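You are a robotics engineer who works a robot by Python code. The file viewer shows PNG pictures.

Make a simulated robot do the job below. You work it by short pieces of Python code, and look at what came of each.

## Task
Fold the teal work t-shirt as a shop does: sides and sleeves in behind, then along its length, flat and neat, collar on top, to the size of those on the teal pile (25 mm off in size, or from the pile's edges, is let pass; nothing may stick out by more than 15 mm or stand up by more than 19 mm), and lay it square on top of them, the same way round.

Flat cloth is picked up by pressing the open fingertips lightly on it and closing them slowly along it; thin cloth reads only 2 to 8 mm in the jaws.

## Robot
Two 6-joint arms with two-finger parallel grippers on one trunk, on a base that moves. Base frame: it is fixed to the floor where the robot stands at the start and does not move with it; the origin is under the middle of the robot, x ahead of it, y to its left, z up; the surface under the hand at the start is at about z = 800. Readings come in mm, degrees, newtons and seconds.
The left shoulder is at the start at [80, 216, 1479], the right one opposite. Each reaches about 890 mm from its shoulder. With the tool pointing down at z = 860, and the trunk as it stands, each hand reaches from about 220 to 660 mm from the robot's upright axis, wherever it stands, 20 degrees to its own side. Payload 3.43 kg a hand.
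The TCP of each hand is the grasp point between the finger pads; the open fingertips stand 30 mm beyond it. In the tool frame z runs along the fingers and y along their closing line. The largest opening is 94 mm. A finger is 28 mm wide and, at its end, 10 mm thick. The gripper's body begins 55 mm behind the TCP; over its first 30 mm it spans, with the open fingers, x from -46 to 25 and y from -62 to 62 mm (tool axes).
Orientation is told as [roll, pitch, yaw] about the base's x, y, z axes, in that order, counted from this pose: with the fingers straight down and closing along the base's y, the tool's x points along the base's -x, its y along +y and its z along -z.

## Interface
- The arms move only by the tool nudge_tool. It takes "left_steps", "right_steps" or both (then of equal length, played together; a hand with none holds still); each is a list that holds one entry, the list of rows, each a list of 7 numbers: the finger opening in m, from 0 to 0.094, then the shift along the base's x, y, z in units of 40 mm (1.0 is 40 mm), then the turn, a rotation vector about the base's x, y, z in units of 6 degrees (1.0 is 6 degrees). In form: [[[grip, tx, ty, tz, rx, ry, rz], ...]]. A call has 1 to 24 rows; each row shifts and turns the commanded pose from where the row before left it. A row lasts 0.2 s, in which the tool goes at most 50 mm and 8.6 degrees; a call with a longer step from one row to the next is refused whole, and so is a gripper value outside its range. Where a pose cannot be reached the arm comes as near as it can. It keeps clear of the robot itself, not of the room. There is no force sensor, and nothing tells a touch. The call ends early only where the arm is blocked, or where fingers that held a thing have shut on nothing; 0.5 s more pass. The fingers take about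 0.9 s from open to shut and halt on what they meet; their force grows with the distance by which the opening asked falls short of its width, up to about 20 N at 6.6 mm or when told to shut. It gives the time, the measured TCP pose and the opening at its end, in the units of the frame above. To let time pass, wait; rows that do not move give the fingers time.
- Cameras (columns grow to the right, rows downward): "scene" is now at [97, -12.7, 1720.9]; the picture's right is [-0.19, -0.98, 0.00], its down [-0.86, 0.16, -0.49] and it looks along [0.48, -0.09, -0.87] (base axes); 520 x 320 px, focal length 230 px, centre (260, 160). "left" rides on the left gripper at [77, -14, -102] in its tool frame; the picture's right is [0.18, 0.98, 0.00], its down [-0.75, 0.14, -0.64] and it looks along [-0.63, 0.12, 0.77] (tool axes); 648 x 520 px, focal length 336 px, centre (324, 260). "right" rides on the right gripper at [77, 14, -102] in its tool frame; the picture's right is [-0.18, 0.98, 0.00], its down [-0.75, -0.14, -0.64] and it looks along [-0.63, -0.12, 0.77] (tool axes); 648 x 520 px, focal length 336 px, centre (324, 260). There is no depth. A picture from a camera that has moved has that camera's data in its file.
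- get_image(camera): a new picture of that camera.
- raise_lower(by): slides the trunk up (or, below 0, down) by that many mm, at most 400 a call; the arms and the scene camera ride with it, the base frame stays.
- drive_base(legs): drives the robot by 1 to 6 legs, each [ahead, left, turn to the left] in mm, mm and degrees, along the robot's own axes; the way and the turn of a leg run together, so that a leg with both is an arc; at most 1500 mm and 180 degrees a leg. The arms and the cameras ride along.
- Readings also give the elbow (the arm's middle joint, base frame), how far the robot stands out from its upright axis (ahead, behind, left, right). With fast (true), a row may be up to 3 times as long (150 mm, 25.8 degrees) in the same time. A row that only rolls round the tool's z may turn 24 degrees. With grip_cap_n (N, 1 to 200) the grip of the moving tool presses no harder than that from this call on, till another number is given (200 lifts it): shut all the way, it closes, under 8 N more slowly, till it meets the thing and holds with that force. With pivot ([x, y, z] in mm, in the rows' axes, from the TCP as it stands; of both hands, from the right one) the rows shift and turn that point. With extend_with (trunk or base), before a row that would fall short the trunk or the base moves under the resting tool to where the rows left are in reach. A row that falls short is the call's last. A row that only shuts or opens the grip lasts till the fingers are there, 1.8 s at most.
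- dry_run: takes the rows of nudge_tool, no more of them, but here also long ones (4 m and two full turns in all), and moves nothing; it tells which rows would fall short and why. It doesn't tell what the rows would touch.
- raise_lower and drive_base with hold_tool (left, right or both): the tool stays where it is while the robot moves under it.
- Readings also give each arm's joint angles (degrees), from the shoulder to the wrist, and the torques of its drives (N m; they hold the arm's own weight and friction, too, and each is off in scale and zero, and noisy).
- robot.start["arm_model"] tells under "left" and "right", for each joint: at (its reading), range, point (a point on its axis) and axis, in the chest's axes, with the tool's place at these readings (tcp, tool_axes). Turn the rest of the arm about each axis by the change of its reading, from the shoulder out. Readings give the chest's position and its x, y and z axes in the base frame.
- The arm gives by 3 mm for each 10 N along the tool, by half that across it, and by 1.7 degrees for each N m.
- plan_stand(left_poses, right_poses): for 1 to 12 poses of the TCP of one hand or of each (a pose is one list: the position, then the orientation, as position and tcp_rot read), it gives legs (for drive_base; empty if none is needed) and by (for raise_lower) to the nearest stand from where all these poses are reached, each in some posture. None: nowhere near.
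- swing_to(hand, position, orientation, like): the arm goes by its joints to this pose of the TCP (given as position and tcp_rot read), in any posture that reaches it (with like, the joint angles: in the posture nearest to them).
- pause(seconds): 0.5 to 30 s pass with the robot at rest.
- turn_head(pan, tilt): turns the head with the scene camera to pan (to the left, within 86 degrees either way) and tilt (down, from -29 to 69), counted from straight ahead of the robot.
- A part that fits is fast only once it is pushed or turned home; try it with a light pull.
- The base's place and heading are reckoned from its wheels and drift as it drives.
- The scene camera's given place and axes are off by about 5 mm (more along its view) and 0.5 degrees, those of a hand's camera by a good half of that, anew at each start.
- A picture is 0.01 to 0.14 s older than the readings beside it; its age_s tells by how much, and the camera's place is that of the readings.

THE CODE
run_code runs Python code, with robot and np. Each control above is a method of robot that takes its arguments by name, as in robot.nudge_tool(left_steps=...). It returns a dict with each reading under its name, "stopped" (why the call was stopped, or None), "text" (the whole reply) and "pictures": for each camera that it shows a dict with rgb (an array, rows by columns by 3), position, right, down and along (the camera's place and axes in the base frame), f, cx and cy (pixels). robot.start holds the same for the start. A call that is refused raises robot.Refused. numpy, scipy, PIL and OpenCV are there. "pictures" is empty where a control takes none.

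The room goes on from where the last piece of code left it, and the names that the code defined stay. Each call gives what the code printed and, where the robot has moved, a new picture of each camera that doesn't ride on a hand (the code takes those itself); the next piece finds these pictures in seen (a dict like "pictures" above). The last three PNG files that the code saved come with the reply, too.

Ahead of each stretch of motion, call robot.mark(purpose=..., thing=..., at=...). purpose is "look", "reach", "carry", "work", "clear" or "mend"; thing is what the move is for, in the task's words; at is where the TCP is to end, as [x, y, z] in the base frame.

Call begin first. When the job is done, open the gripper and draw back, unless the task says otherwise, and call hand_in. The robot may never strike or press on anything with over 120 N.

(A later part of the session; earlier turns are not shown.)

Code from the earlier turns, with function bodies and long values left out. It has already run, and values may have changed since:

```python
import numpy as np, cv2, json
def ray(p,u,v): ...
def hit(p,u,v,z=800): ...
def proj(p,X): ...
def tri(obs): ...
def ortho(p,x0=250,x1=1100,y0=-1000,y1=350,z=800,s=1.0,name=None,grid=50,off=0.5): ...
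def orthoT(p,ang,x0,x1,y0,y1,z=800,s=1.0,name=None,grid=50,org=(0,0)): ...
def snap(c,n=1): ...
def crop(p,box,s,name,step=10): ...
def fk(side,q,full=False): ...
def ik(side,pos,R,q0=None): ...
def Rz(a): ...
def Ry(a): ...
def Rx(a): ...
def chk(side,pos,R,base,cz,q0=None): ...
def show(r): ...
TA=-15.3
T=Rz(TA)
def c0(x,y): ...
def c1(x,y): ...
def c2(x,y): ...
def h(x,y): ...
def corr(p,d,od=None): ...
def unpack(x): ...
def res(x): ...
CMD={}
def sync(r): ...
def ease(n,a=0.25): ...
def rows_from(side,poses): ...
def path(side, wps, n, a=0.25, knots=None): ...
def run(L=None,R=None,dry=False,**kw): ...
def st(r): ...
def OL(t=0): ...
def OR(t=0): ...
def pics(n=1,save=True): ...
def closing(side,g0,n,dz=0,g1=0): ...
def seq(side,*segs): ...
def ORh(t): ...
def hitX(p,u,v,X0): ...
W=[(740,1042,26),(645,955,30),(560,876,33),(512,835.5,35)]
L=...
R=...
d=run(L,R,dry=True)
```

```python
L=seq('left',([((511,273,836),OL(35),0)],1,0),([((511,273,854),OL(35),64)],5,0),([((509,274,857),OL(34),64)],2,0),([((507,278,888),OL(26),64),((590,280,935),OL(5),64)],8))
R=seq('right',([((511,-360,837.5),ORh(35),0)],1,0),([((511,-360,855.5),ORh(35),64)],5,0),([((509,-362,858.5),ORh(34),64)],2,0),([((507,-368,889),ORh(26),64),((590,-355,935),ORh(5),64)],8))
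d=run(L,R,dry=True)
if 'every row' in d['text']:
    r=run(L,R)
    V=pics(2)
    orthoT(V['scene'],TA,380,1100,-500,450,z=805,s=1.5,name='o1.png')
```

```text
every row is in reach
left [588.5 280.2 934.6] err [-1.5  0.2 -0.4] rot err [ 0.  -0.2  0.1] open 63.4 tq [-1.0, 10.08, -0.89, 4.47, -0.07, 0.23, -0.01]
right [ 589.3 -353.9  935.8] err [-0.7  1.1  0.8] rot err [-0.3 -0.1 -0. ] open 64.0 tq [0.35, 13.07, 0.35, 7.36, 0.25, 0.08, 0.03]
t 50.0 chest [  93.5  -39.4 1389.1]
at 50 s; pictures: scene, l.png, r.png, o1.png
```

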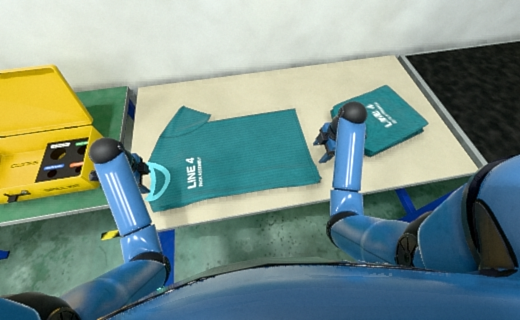

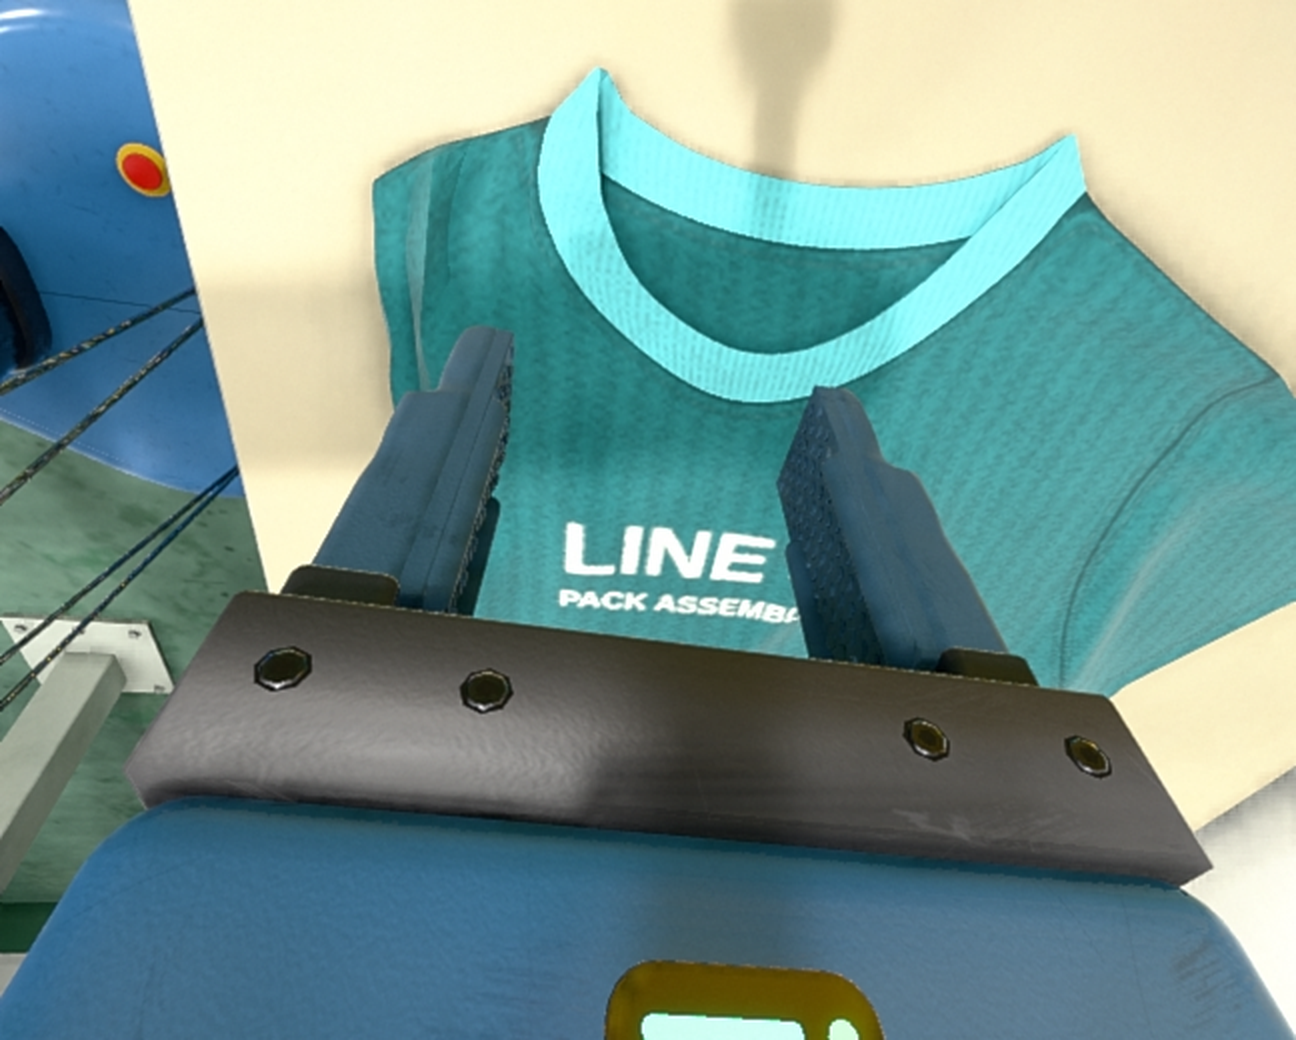

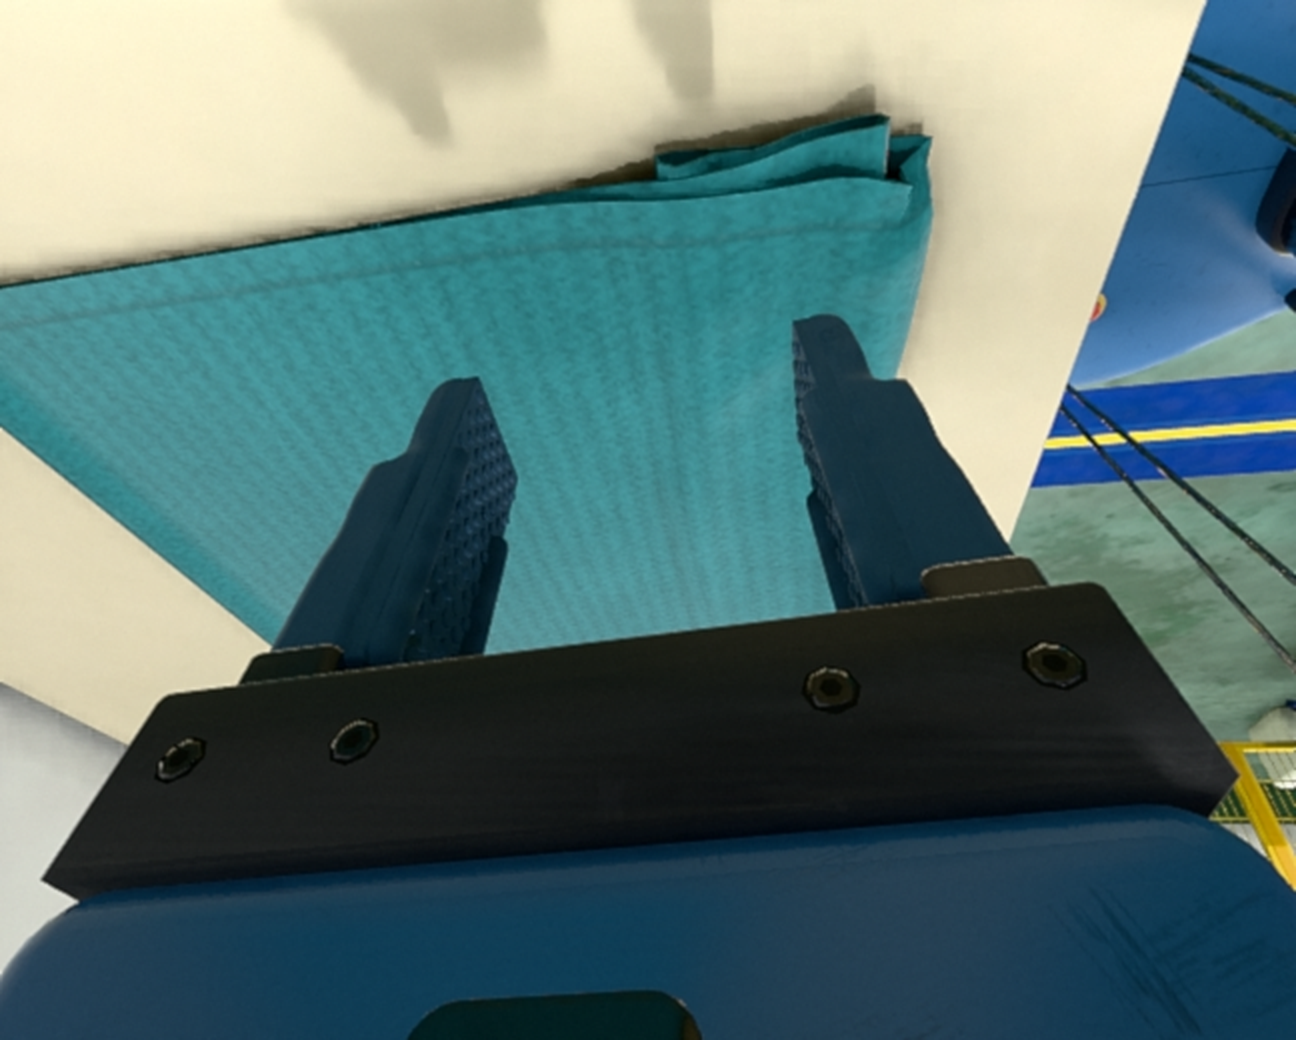

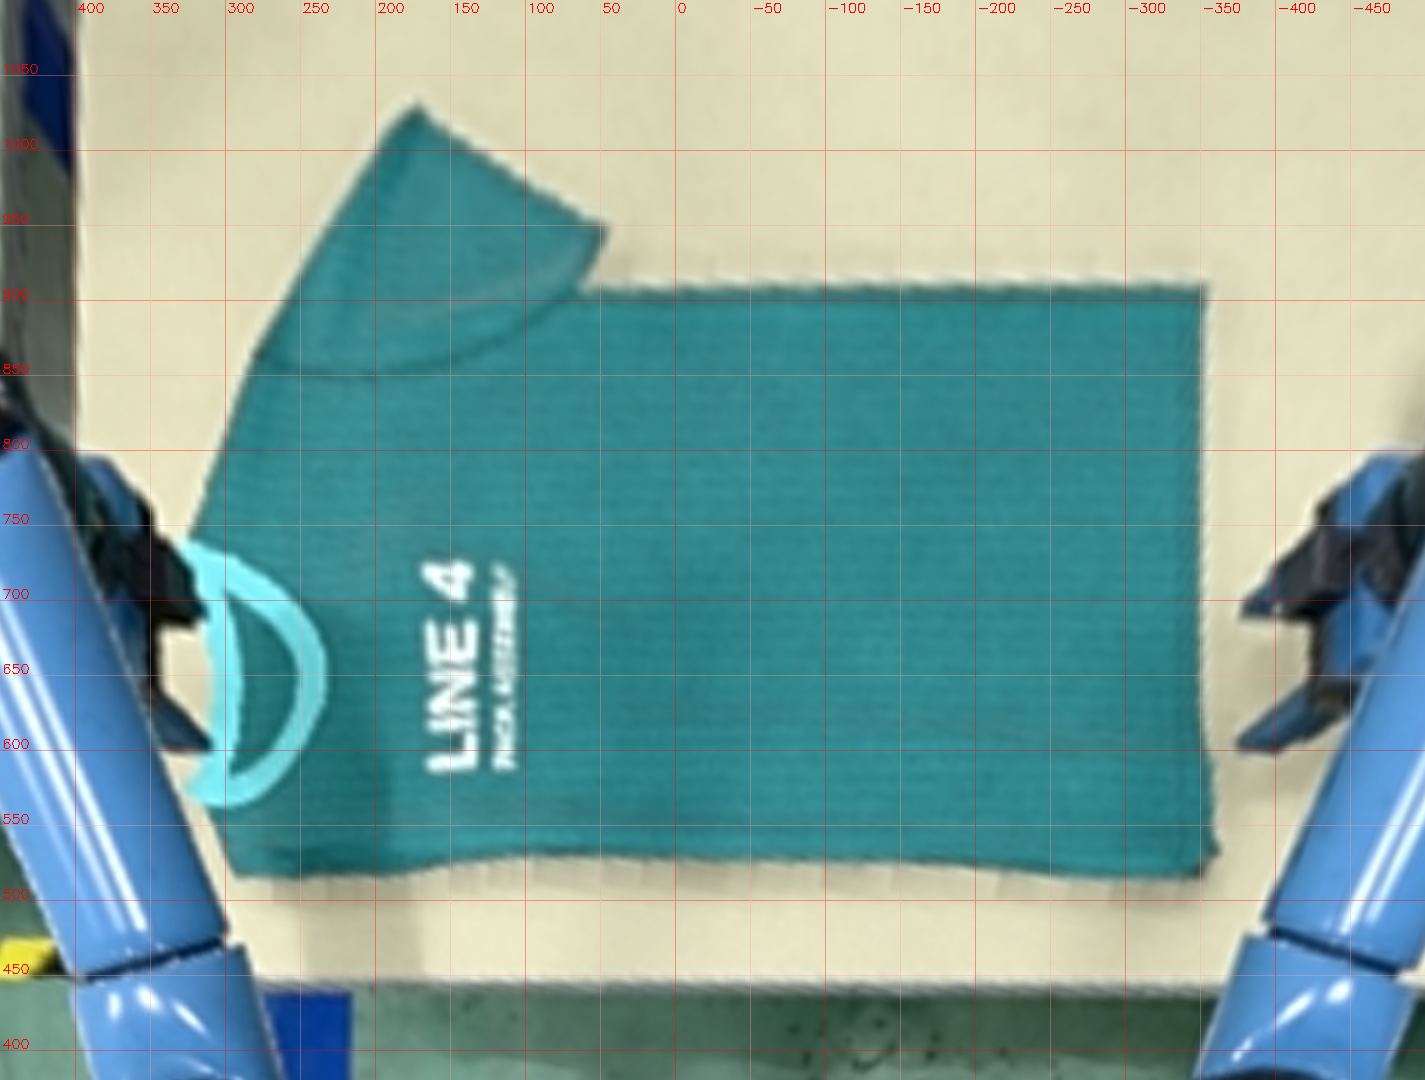

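```python
V3=V
orthoT(V['left'],TA,480,900,60,380,z=805,s=3,name='a.png')
orthoT(V['right'],TA,480,900,-420,-100,z=805,s=3,name='b.png')
for z in (200,300):
    print(z,'estop',T.T@hit(V['left'],142/2,170/2,z),T.T@hit(V['right'],1095/2,305/2,z),'black',T.T@hit(V['left'],45/2,345/2,z),T.T@hit(V['right'],1258/2,215/2,z),'rim',T.T@hit(V['left'],220/2,497/2,z))
X,e=tri([(V['left'],142/2,170/2),(V['right'],1085/2,305/2)]);print(T.T@X,e)
for name,base,cz in [('a',(245,-39.5,0),1389),('b',(255,-39.5,0),1389),('c',(255,-39.5,0),1420),('d',(235,-39.5,0),1389)]:
    print(name,base,cz)
    for X,z,t in [(798,830,0),(700,950,10),(610,1060,25),(640,1010,15),(720,930,-3),(798,835,-25)]:
        q,e,el,w=chk('left',(X,272,z),OL(t),base,cz);q2,e2,el2,w2=chk('right',(X,-345,z),ORh(t),base,cz)
        print((X,z,t),q,round(e,1),'elbow',el,q2,round(e2,1))
print('limit ref',chk('left',(497,277,843),OL(38),(94,-39.5,0),1389))
```

```text
200 estop [140.8  82.4 200. ] [122.8 156.9 200. ] black [ -24.3 -145.5  200. ] [-23.2  57.4 200. ] rim [ 128.7 -370.   200. ]
300 estop [191.6 115.1 300. ] [177.1  83.6 300. ] black [ 46.3 -85.4 300. ] [ 48.9  -3.8 300. ] rim [ 180.9 -283.   300. ]
[173.5 104.5 268.4] [array([-1.1,  0. ]), array([-0.8, -0.1])]
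a (245, -39.5, 0) 1389
(798, 830, 0) [  11.4   21.     0.    70.4   -0.   -91.4 -101.4] 0.0 elbow [ 240.9  248.3 -324.8] [  14.9   22.3    0.    67.8    9.7  -92.7 -104.6] 0.0
(700, 950, 10) [  15.7    3.3    0.   115.9    2.9 -109.5 -104.5] 0.0 elbow [ 135.1  231.3 -359.5] [  20.3    4.5    0.   113.8   13.8 -111.8 -105.2] 0.0
(610, 1060, 25) [  25.9   -8.2    0.   147.    12.1 -115.  -108.5] 6.3 elbow [  66.3  209.2 -363.8] [  32.1   -8.8    0.   145.7   24.6 -115.  -108.9] 13.4
(640, 1010, 15) [  20.    -4.4    0.   135.     5.7 -115.  -106.9] 5.7 elbow [  88.5  218.9 -364. ] [  25.5   -4.4    0.   133.1   17.6 -115.  -107. ] 13.8
(720, 930, -3) [  13.3   11.4    0.   101.8   -0.8 -115.  -103.6] 4.8 elbow [ 184.5  240.4 -347.8] [  17.2   11.7    0.   100.1    9.9 -115.  -102.8] 10.6
(798, 835, -25) [  9.7  43.6   0.   28.8  -4.1 -97.1 -99.3] 0.0 elbow [ 352.3  262.3 -236.8] [  12.7   47.5    0.    20.3    4.5  -94.3 -101.2] 0.0
b (255, -39.5, 0) 1389
(798, 830, 0) [  11.7   19.2    0.    73.1   -0.   -92.3 -101.7] 0.0 elbow [ 230.8  246.9 -329.8] [  15.2   20.5    0.    70.6    9.7  -93.7 -104.8] 0.0
(700, 950, 10) [  16.2    1.8    0.   117.6    2.9 -109.8 -104.9] 0.0 elbow [ 126.3  229.2 -360.9] [  20.8    3.1    0.   115.5   13.9 -112.2 -105.7] 0.0
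(610, 1060, 25) [  27.3   -9.     0.   147.    13.  -115.  -109.5] 12.0 elbow [  61.7  206.5 -363.6] [  33.4  -10.4    0.   147.    25.1 -115.  -110. ] 14.1
(640, 1010, 15) [  20.8   -5.9    0.   136.5    5.9 -115.  -107.5] 5.9 elbow [  79.4  215.6 -364.1] [  26.4   -5.9    0.   134.6   17.8 -115.  -107.7] 14.5
(720, 930, -3) [  13.6    9.7    0.   103.9   -0.8 -115.  -103.9] 6.5 elbow [ 174.3  238.6 -350.8] [  17.6   10.     0.   102.3    9.9 -115.  -103.2] 12.6
(798, 835, -25) [   9.9   39.4    0.    36.7   -4.2 -100.8  -99.7] 0.0 elbow [ 334.6  260.1 -256.2] [  12.9   41.7    0.    31.9    4.4 -100.  -100.9] 0.0
c (255, -39.5, 0) 1420
(798, 830, 0) [  11.7   20.     0.    66.4   -0.   -86.3 -101.7] 0.0 elbow [ 234.9  247.8 -327.8] [  15.2   21.4    0.    63.6    9.7  -87.7 -105.8] 0.0
(700, 950, 10) [  16.2    0.1    0.   113.6    2.9 -104.1 -105.2] 0.0 elbow [ 115.9  226.2 -362.1] [  20.8    1.5    0.   111.5   13.5 -106.8 -107.1] 0.0
(610, 1060, 25) [  26.9  -13.4    0.   145.8   11.7 -109.4 -110.7] 0.0 elbow [  36.9  194.  -361. ] [  33.5  -11.     0.   143.1   24.3 -114.4 -112.1] 0.0
(640, 1010, 15) [  20.8   -7.6    0.   132.6    5.6 -110.9 -108.1] 0.0 elbow [  68.9  211.6 -363.9] [  26.4   -5.9    0.   130.3   17.2 -114.4 -109.2] 0.0
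(720, 930, -3) [  13.6    9.2    0.    99.4   -0.8 -111.5 -103.8] 0.0 elbow [ 171.7  238.  -351.6] [  17.6   10.3    0.    97.3    9.4 -113.3 -104. ] 0.0
(798, 835, -25) [  9.9  48.6   0.   12.5  -4.2 -85.4 -98.6] 1.7 elbow [ 371.4  266.5 -211.9] [  12.9   48.5    0.    12.5    4.4  -86.4 -101.9] 5.5
d (235, -39.5, 0) 1389
(798, 830, 0) [  11.2   22.9    0.    67.6   -0.   -90.4 -101.2] 0.0 elbow [ 251.2  249.7 -319.4] [  14.6   24.2    0.    64.9    9.7  -91.6 -104.5] 0.0
(700, 950, 10) [  15.3    4.7    0.   114.1    2.8 -109.2 -104.2] 0.0 elbow [ 143.9  233.3 -358. ] [  19.7    5.9    0.   112.    13.7 -111.4 -104.8] 0.0
(610, 1060, 25) [  24.6   -7.2    0.   146.6   11.3 -115.  -107.6] 4.1 elbow [  72.   212.2 -364. ] [  30.9   -7.2    0.   144.3   24.2 -115.  -108. ] 12.8
(640, 1010, 15) [  19.4   -2.8    0.   133.4    5.5 -115.  -106.3] 5.4 elbow [  97.6  222.  -363.6] [  24.7   -2.8    0.   131.6   17.5 -115.  -106.3] 13.1
(720, 930, -3) [  13.    13.1    0.    99.6   -0.8 -115.  -103.3] 2.9 elbow [ 194.6  242.2 -344.5] [  16.8   13.5    0.    98.     9.9 -115.  -102.5] 8.5
(798, 835, -25) [  9.5  51.6   0.   12.5  -4.  -88.6 -98.6] 1.0 elbow [ 382.5  266.6 -195.7] [  12.4   51.6    0.    12.5    4.6  -89.6 -101.3] 4.6
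limit ref (array([  27.1,  -21.2,    0. ,  111.9,   19.4,  -57.4, -122.7]), np.float64(1.7450082648224267e-10), array([  -6.4,  171.7, -351.1]), array([ 276.8,  316.5, -384.4]))
at 50 s; pictures: a.png, b.png
```

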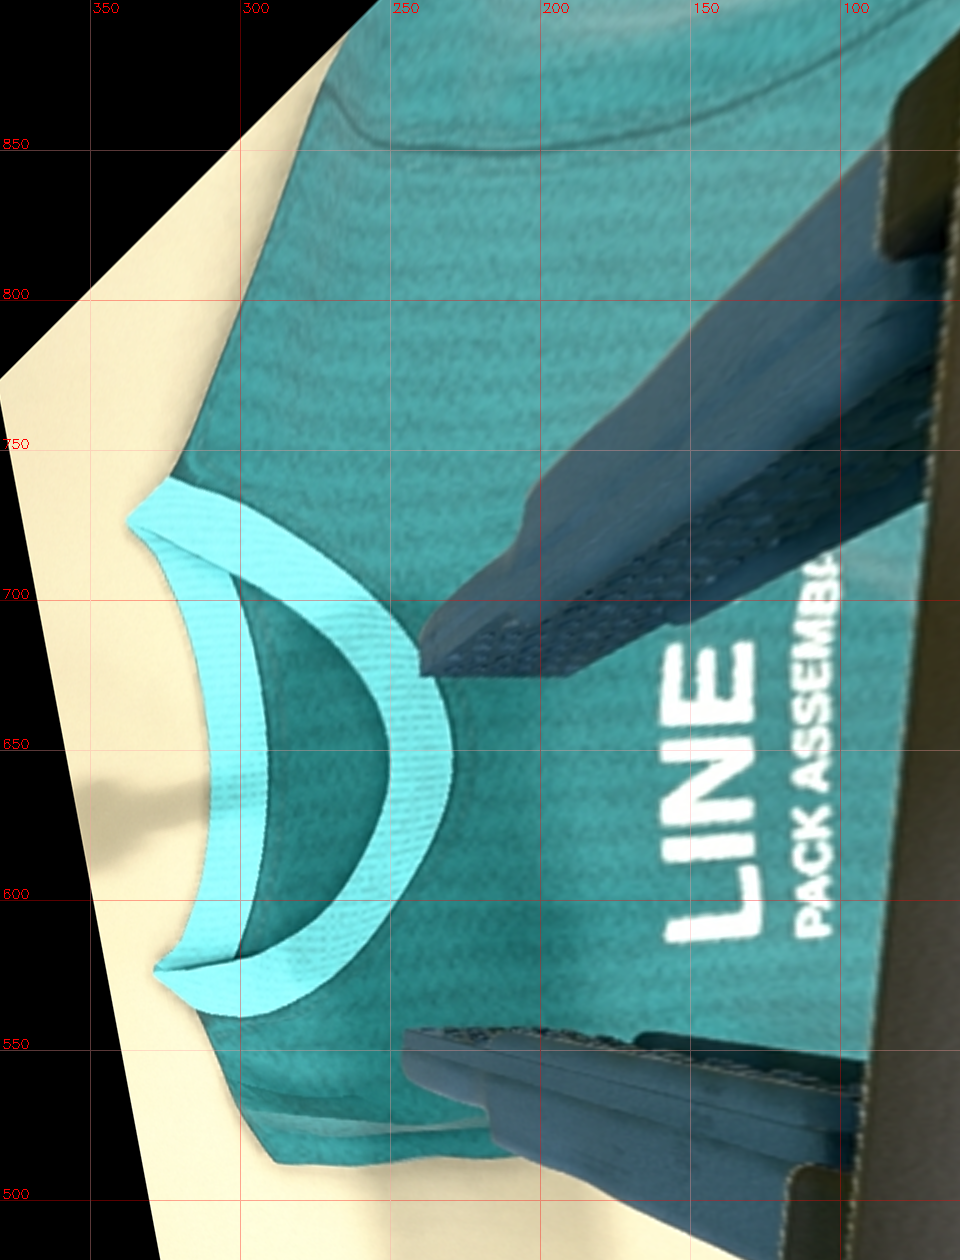

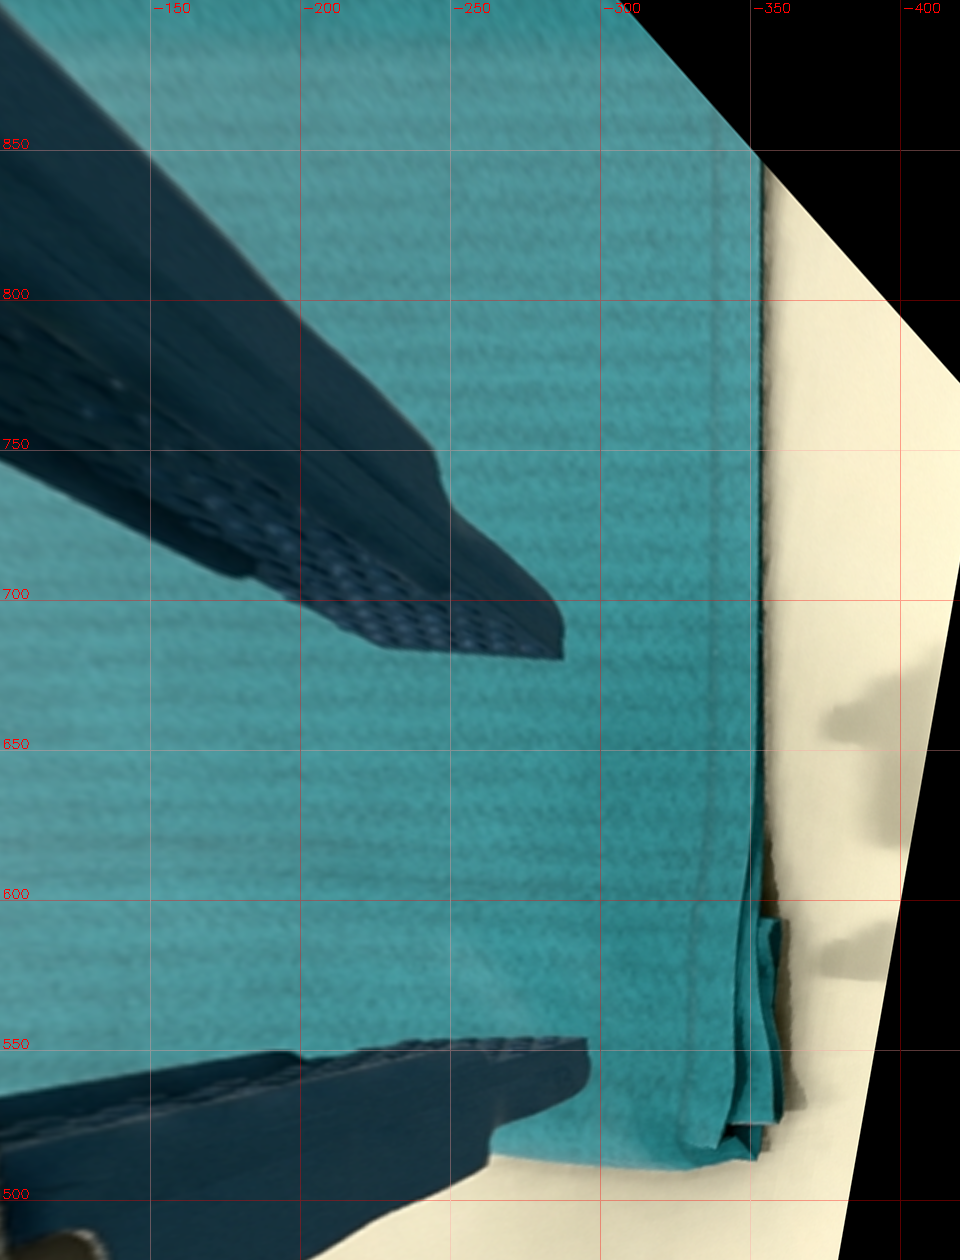

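```python
def tipTCP(X,z,t): return X-30*np.sin(np.radians(t)),z+30*np.cos(np.radians(t))
for bx in (170,190,210,230,250):
  for cz in (1389,1420,1450,1480):
    base=(bx,-39.5,0);ok=[]
    for t in range(0,50,5):
        X,z=tipTCP(540,1022,t)
        a=chk('left',(X,272,z),OL(t),base,cz);b=chk('right',(X,-347,z),OR(t),base,cz)
        if a[1]<.5 and b[1]<.5 and a[0][1]>-19 and b[0][1]>-19: ok.append(t)
    ok2=[]
    for t in range(0,-35,-5):
        X,z=tipTCP(778,806,t)
        a=chk('left',(X,272,z),OL(t),base,cz);b=chk('right',(X,-347,z),ORh(t),base,cz)
        if a[1]<.5 and b[1]<.5 and b[0][3]>20: ok2.append(t)
    a=chk('right',(801,-347,831),ORh(0),base,cz)
    print(bx,cz,'top',ok,'end',ok2,'pinch',round(a[1],1),a[0][3].round())
```

```text
170 1389 top [] end [0, -5, -10] pinch 0.0 37.0
170 1420 top [20, 25, 30] end [0, -5] pinch 1.3 12.0
170 1450 top [15, 20, 25] end [0] pinch 14.7 12.0
170 1480 top [10, 15, 20] end [] pinch 29.1 12.0
190 1389 top [] end [0, -5, -10] pinch 0.0 48.0
190 1420 top [20, 25] end [0, -5] pinch 0.0 36.0
190 1450 top [15, 20] end [0] pinch 2.7 12.0
190 1480 top [10, 15] end [] pinch 17.3 12.0
210 1389 top [] end [0, -5, -10, -15] pinch 0.0 56.0
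210 1420 top [] end [0, -5, -10] pinch 0.0 47.0
210 1450 top [15] end [0, -5] pinch 0.0 34.0
210 1480 top [10] end [0] pinch 5.6 12.0
230 1389 top [] end [0, -5, -10, -15, -20] pinch 0.0 62.0
230 1420 top [] end [0, -5, -10, -15] pinch 0.0 55.0
230 1450 top [] end [0, -5, -10] pinch 0.0 45.0
230 1480 top [10] end [0, -5] pinch 0.0 29.0
250 1389 top [] end [0, -5, -10, -15, -20, -25] pinch 0.0 68.0
250 1420 top [] end [0, -5, -10, -15, -20] pinch 0.0 61.0
250 1450 top [] end [0, -5, -10, -15] pinch 0.0 53.0
250 1480 top [] end [0, -5, -10] pinch 0.0 42.0
at 50 s; pictures: none, as the robot has not moved
```

```python
robot.mark(purpose='reach',thing='teal work t-shirt, far side fold line at shoulder and hem',at=list(T@np.array([795,272,832.])))
r=robot.drive_base(legs=[[96,0,0]]);print(r['stopped'],r['robot x, y, heading'])
r=robot.raise_lower(by=24);sync(r);CMD['left'][2]=CMD['right'][2]=64;st(r)
L=path('left',[((795,272,862),OL(),64)],8);R=path('right',[((801,-334,862),Rx(4)@OR(),64)],8)
d=run(L,R,dry=True)
if 'every row' in d['text']:
    r=run(L,R)
    V=pics(2,save=False)
    orthoT(V['scene'],TA,380,1100,-500,450,z=805,s=1.5,name='o1.png')
    orthoT(V['left'],TA,620,960,150,380,z=803,s=3,name='a.png')
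    orthoT(V['right'],TA,620,960,-420,-200,z=803,s=3,name='b.png')
```

```text
None [172.3, -89.8, -15.3]
left [686.6 280.1 957.9] err [0. 0. 0.] rot err [0. 0. 0.] open 63.4 tq [-0.81, 10.21, -1.04, 5.13, -0.08, 0.01, -0.03]
right [ 686.6 -354.7  959.3] err [0. 0. 0.] rot err [0. 0. 0.] open 64.0 tq [0.6, 12.97, 0.42, 7.76, 0.28, -0.04, 0.05]
t 52.7 chest [ 191.6  -39.4 1413. ]
every row is in reach
left [794.5 271.2 862.4] err [-0.5 -0.8  0.4] rot err [ 0.1 -0.2 -0. ] open 63.4 tq [0.01, 14.15, -1.3, 4.49, -0.16, 0.11, -0.08]
right [ 800.3 -334.   862.7] err [-0.7  0.   0.7] rot err [ 0.3 -0.2 -0. ] open 64.0 tq [0.65, 18.06, 0.41, 7.72, 0.16, -0.05, 0.01]
t 54.8 chest [ 190.9  -39.4 1413. ]
at 55 s; pictures: scene, o1.png, a.png, b.png
```

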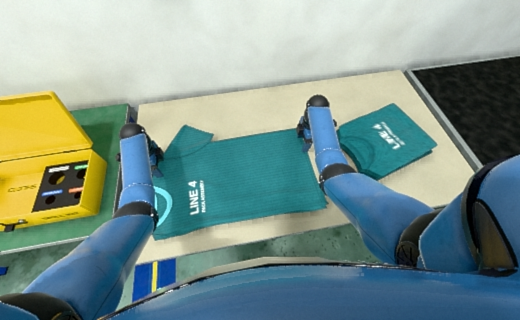

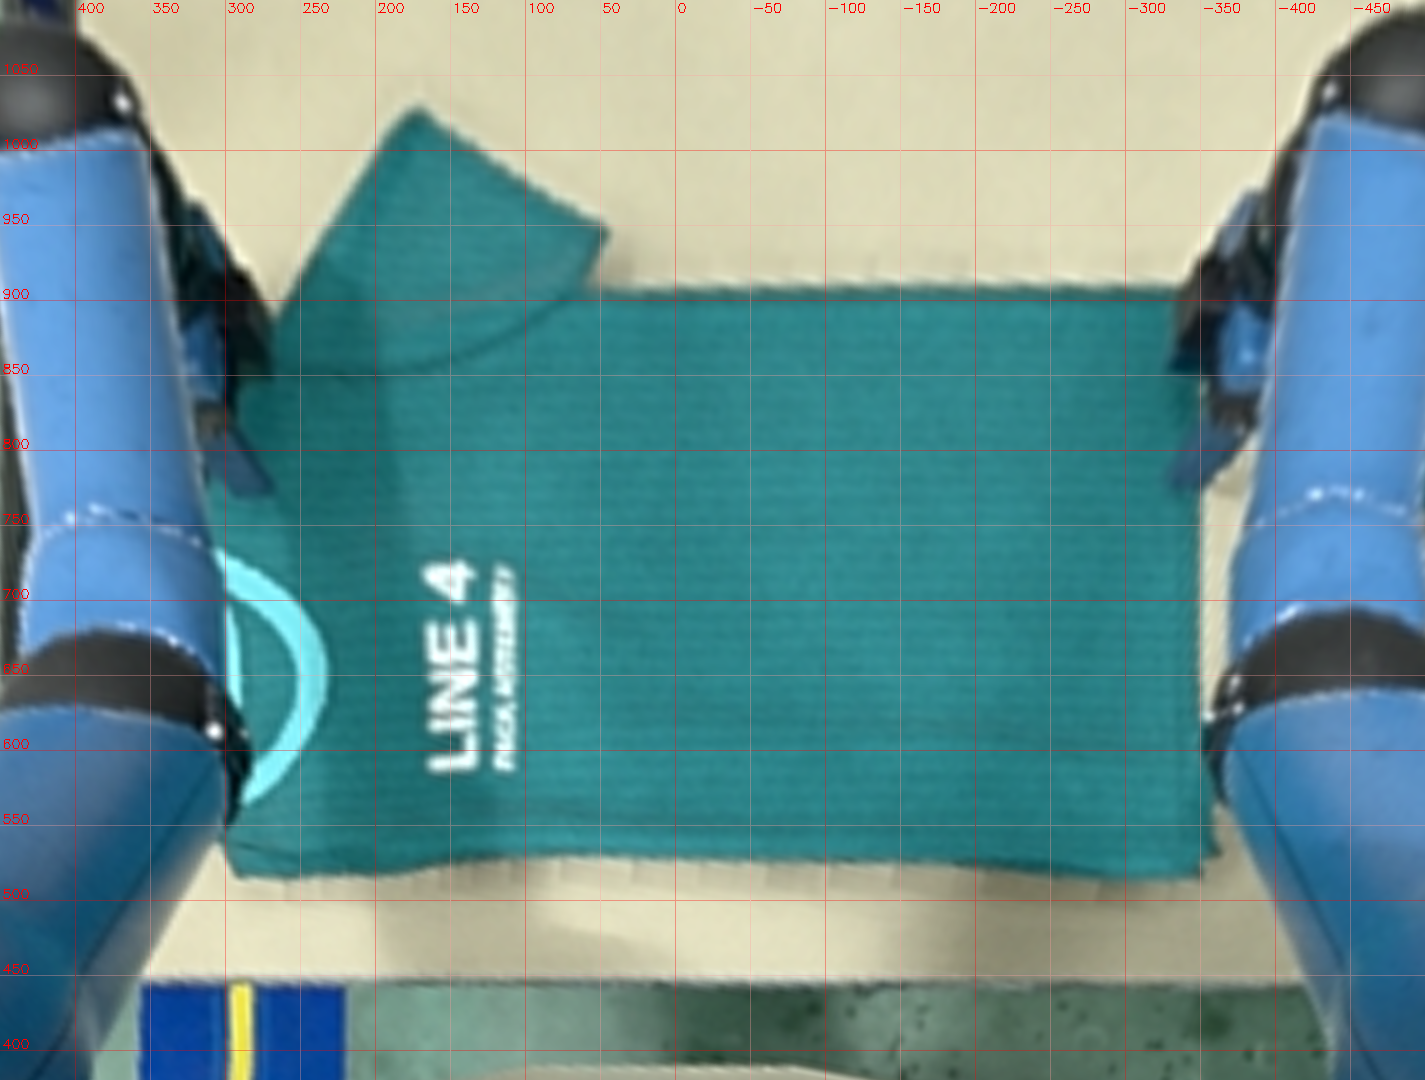

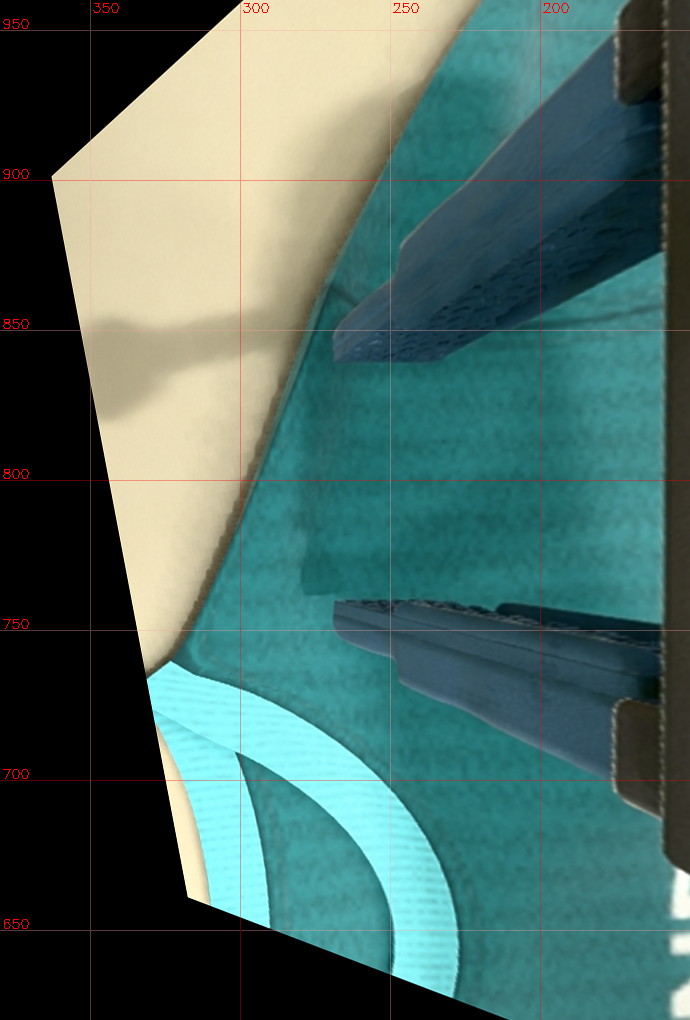

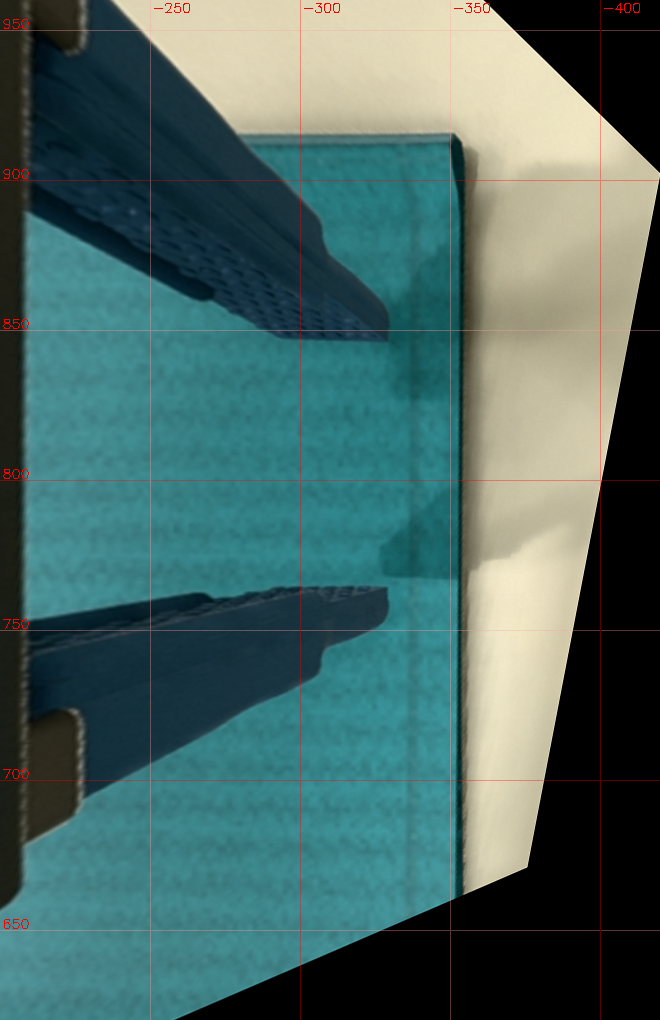

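```python
O10=Rx(10)@OR()
R=seq('right',([((801,-335,832.4),O10,64)],4),([((801,-323,832.4),O10,64)],3,0),([((801,-324,843),O10,64),((801,-346,843),O10,64)],4))
L=path('left',[((795,270.5,838),OL(),64)],len(R))
r=run(L,R)
V=pics(2)
orthoT(V['right'],TA,680,940,-400,-260,z=802,s=4,name='b.png',grid=20)
```

```text
left [795.3 269.7 838.6] err [ 0.3 -0.8  0.6] rot err [ 0.1 -0.2 -0. ] open 63.4 tq [-1.32, 14.02, -1.45, 4.3, -0.2, -0.15, 0.01]
right [ 800.6 -345.8  843.3] err [-0.4  0.2  0.3] rot err [ 0.  -0.2 -0. ] open 64.0 tq [0.42, 18.95, 0.41, 7.27, 0.23, -0.05, 0.01]
t 58.0 chest [ 191.2  -39.5 1413. ]
at 58 s; pictures: scene, l.png, r.png, b.png
```

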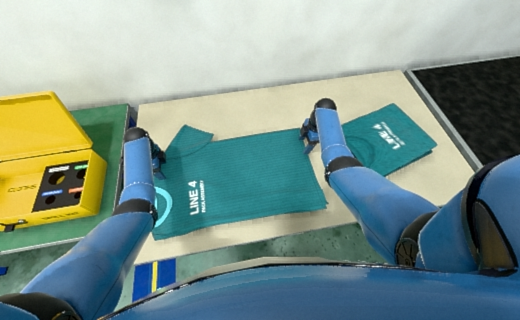

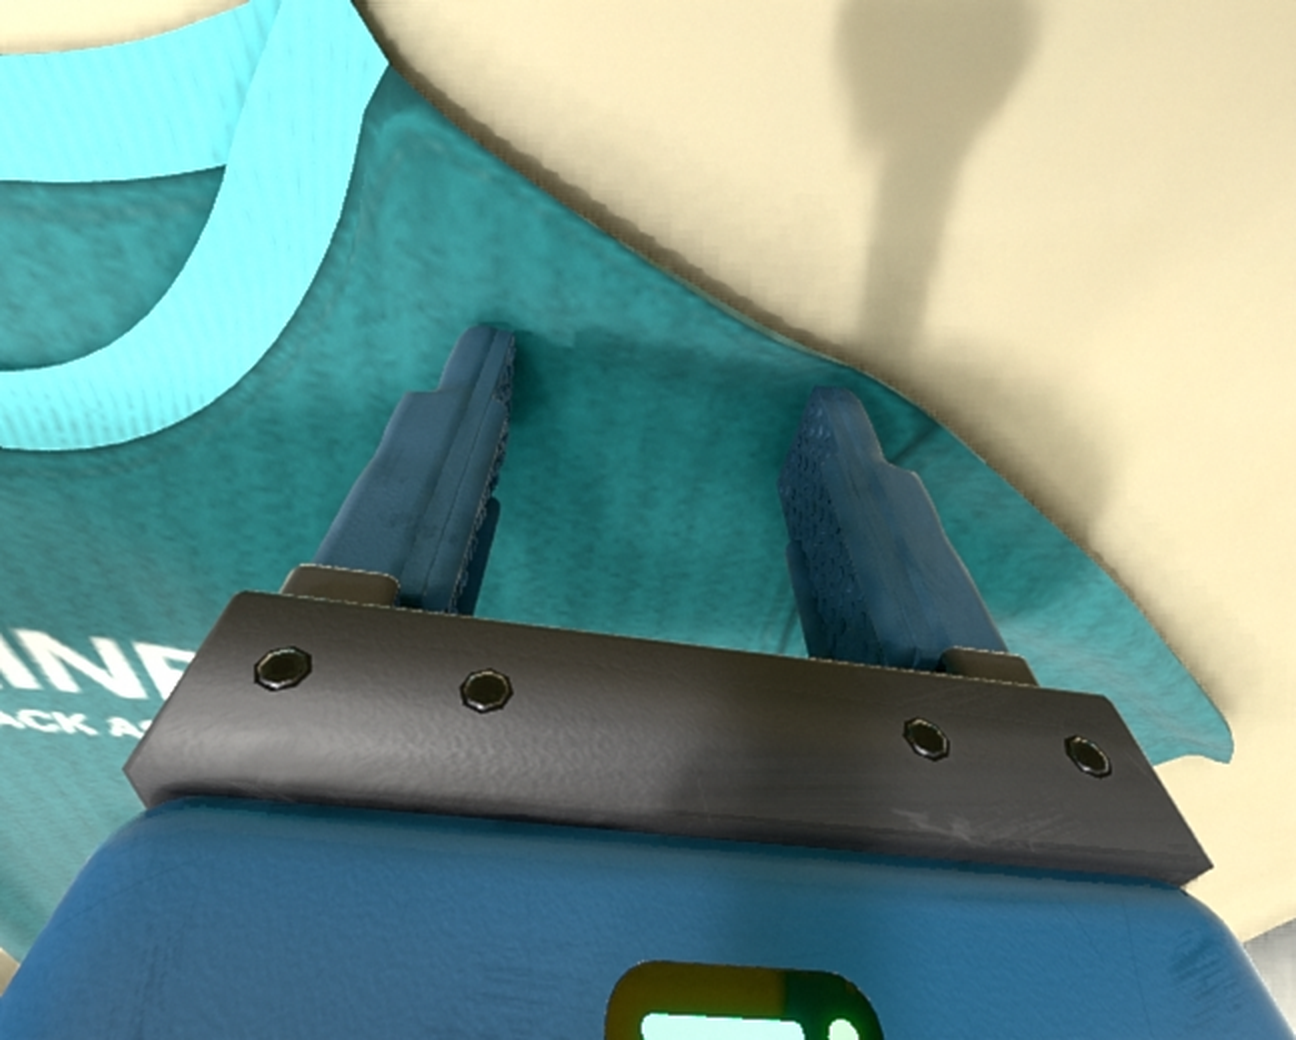

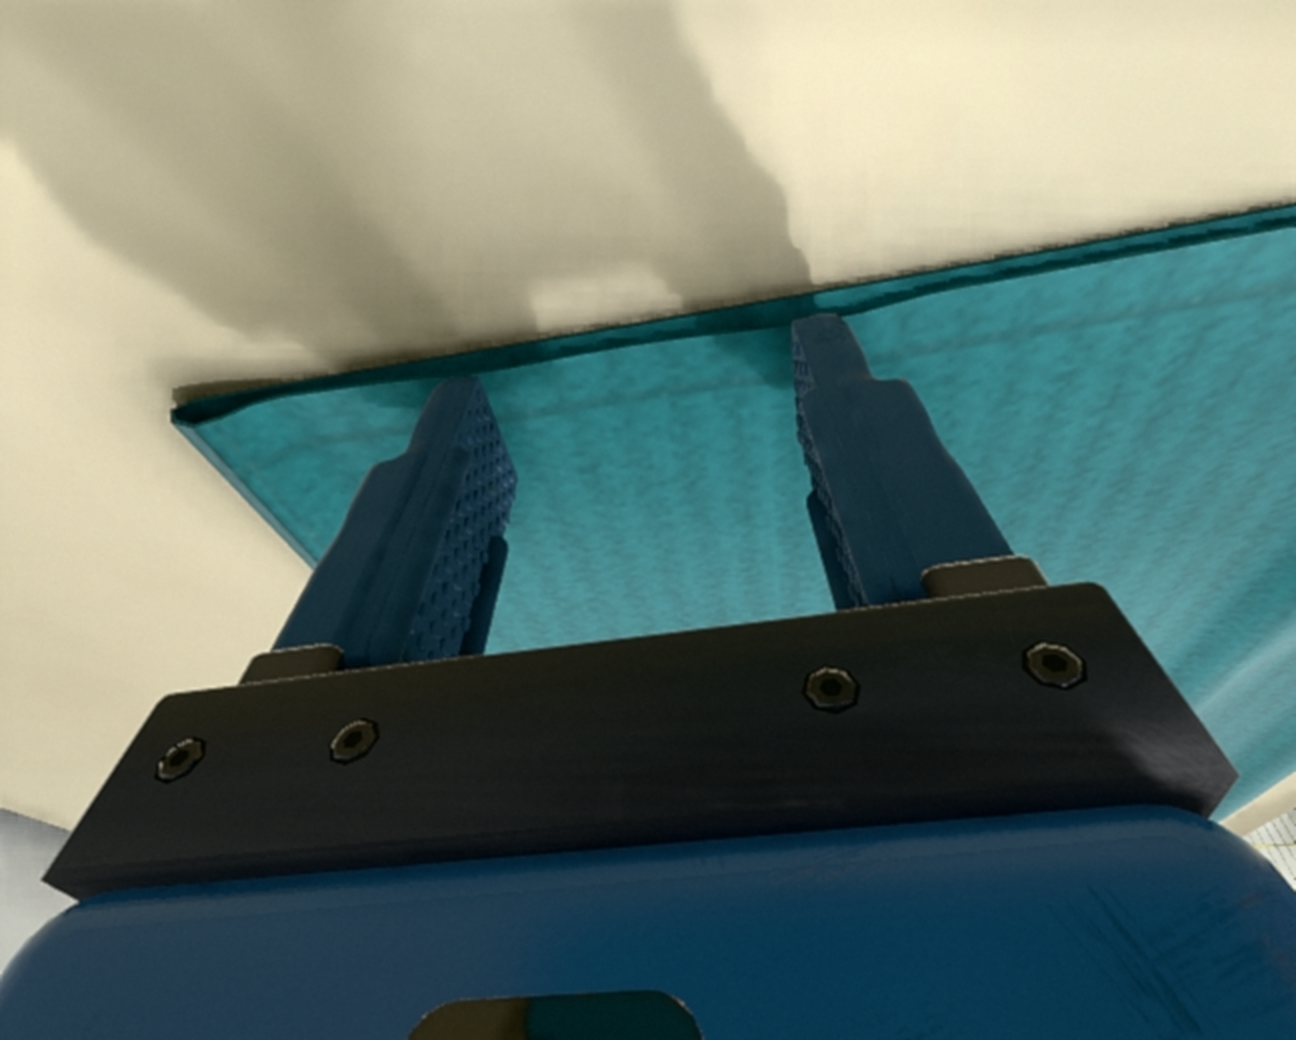

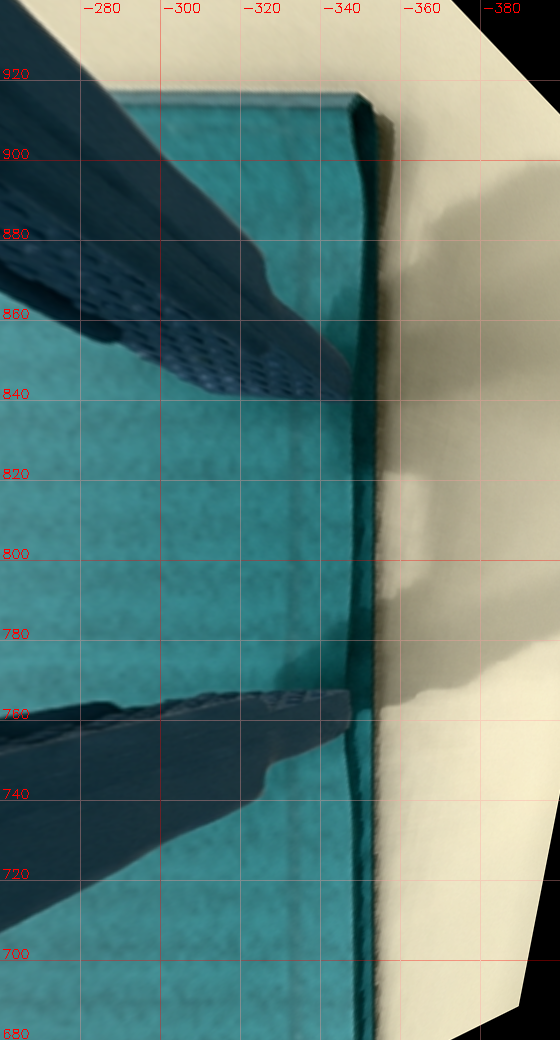

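```python
O20=Rx(20)@OR()
R=seq('right',([((801,-351.8,840),O20,64)],3),([((801,-351.8,831.6),O20,64)],3),([((801,-351.8,831.4),O20,64)],1,0))
L=seq('left',([((795,271,830.4),OL(),64)],7))
d=run(L,R,dry=True)
if 'every row' in d['text']:
    r=run(L,R)
    V=pics(2,save=False)
    crop(V['right'],(200,110,460,260),5,'a.png',20)
```

```text
every row is in reach
left [794.6 269.9 832.9] err [-0.4 -1.1  2.5] rot err [ 0.1 -0.3 -0. ] open 63.4 tq [-0.72, 12.94, -1.12, 3.9, -0.33, 0.1, 0.01]
right [ 801.2 -351.7  834.2] err [0.2 0.1 2.8] rot err [-0.2 -0.2 -0. ] open 64.0 tq [0.81, 17.84, 0.47, 6.09, -0.04, 0.31, 0.05]
t 59.7 chest [ 189.5  -38.9 1413.2]
at 60 s; pictures: scene, a.png
```

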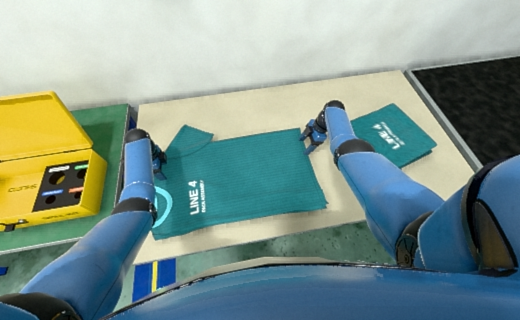

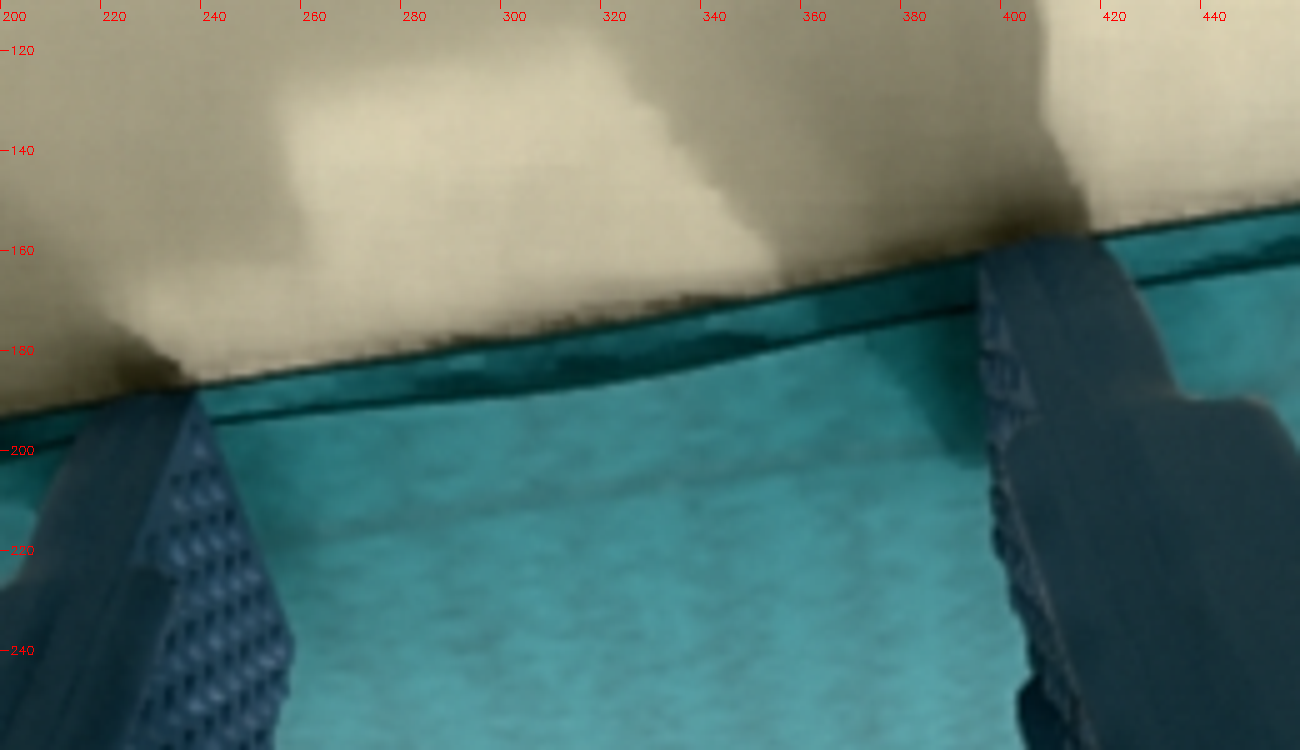

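```python
r=run(closing('left',63,8,-0.2),closing('right',63,8,-0.2))
V=pics(2)
crop(V['right'],(200,110,460,260),5,'a.png',20)
```

```text
left [795.  269.8 833. ] err [-0.  -1.2  2.8] rot err [ 0.2 -0.3 -0. ] open 3.4 tq [-0.64, 13.2, -1.0, 3.81, -0.24, -0.12, -0.03]
right [ 801.2 -352.8  833.4] err [ 0.2 -1.   2.2] rot err [-0.1 -0.3 -0.3] open 2.3 tq [-0.28, 17.6, 0.34, 5.29, 0.35, -0.04, 0.0]
t 65.6 chest [ 190.   -39.6 1413. ]
at 66 s; pictures: scene, l.png, r.png, a.png
```

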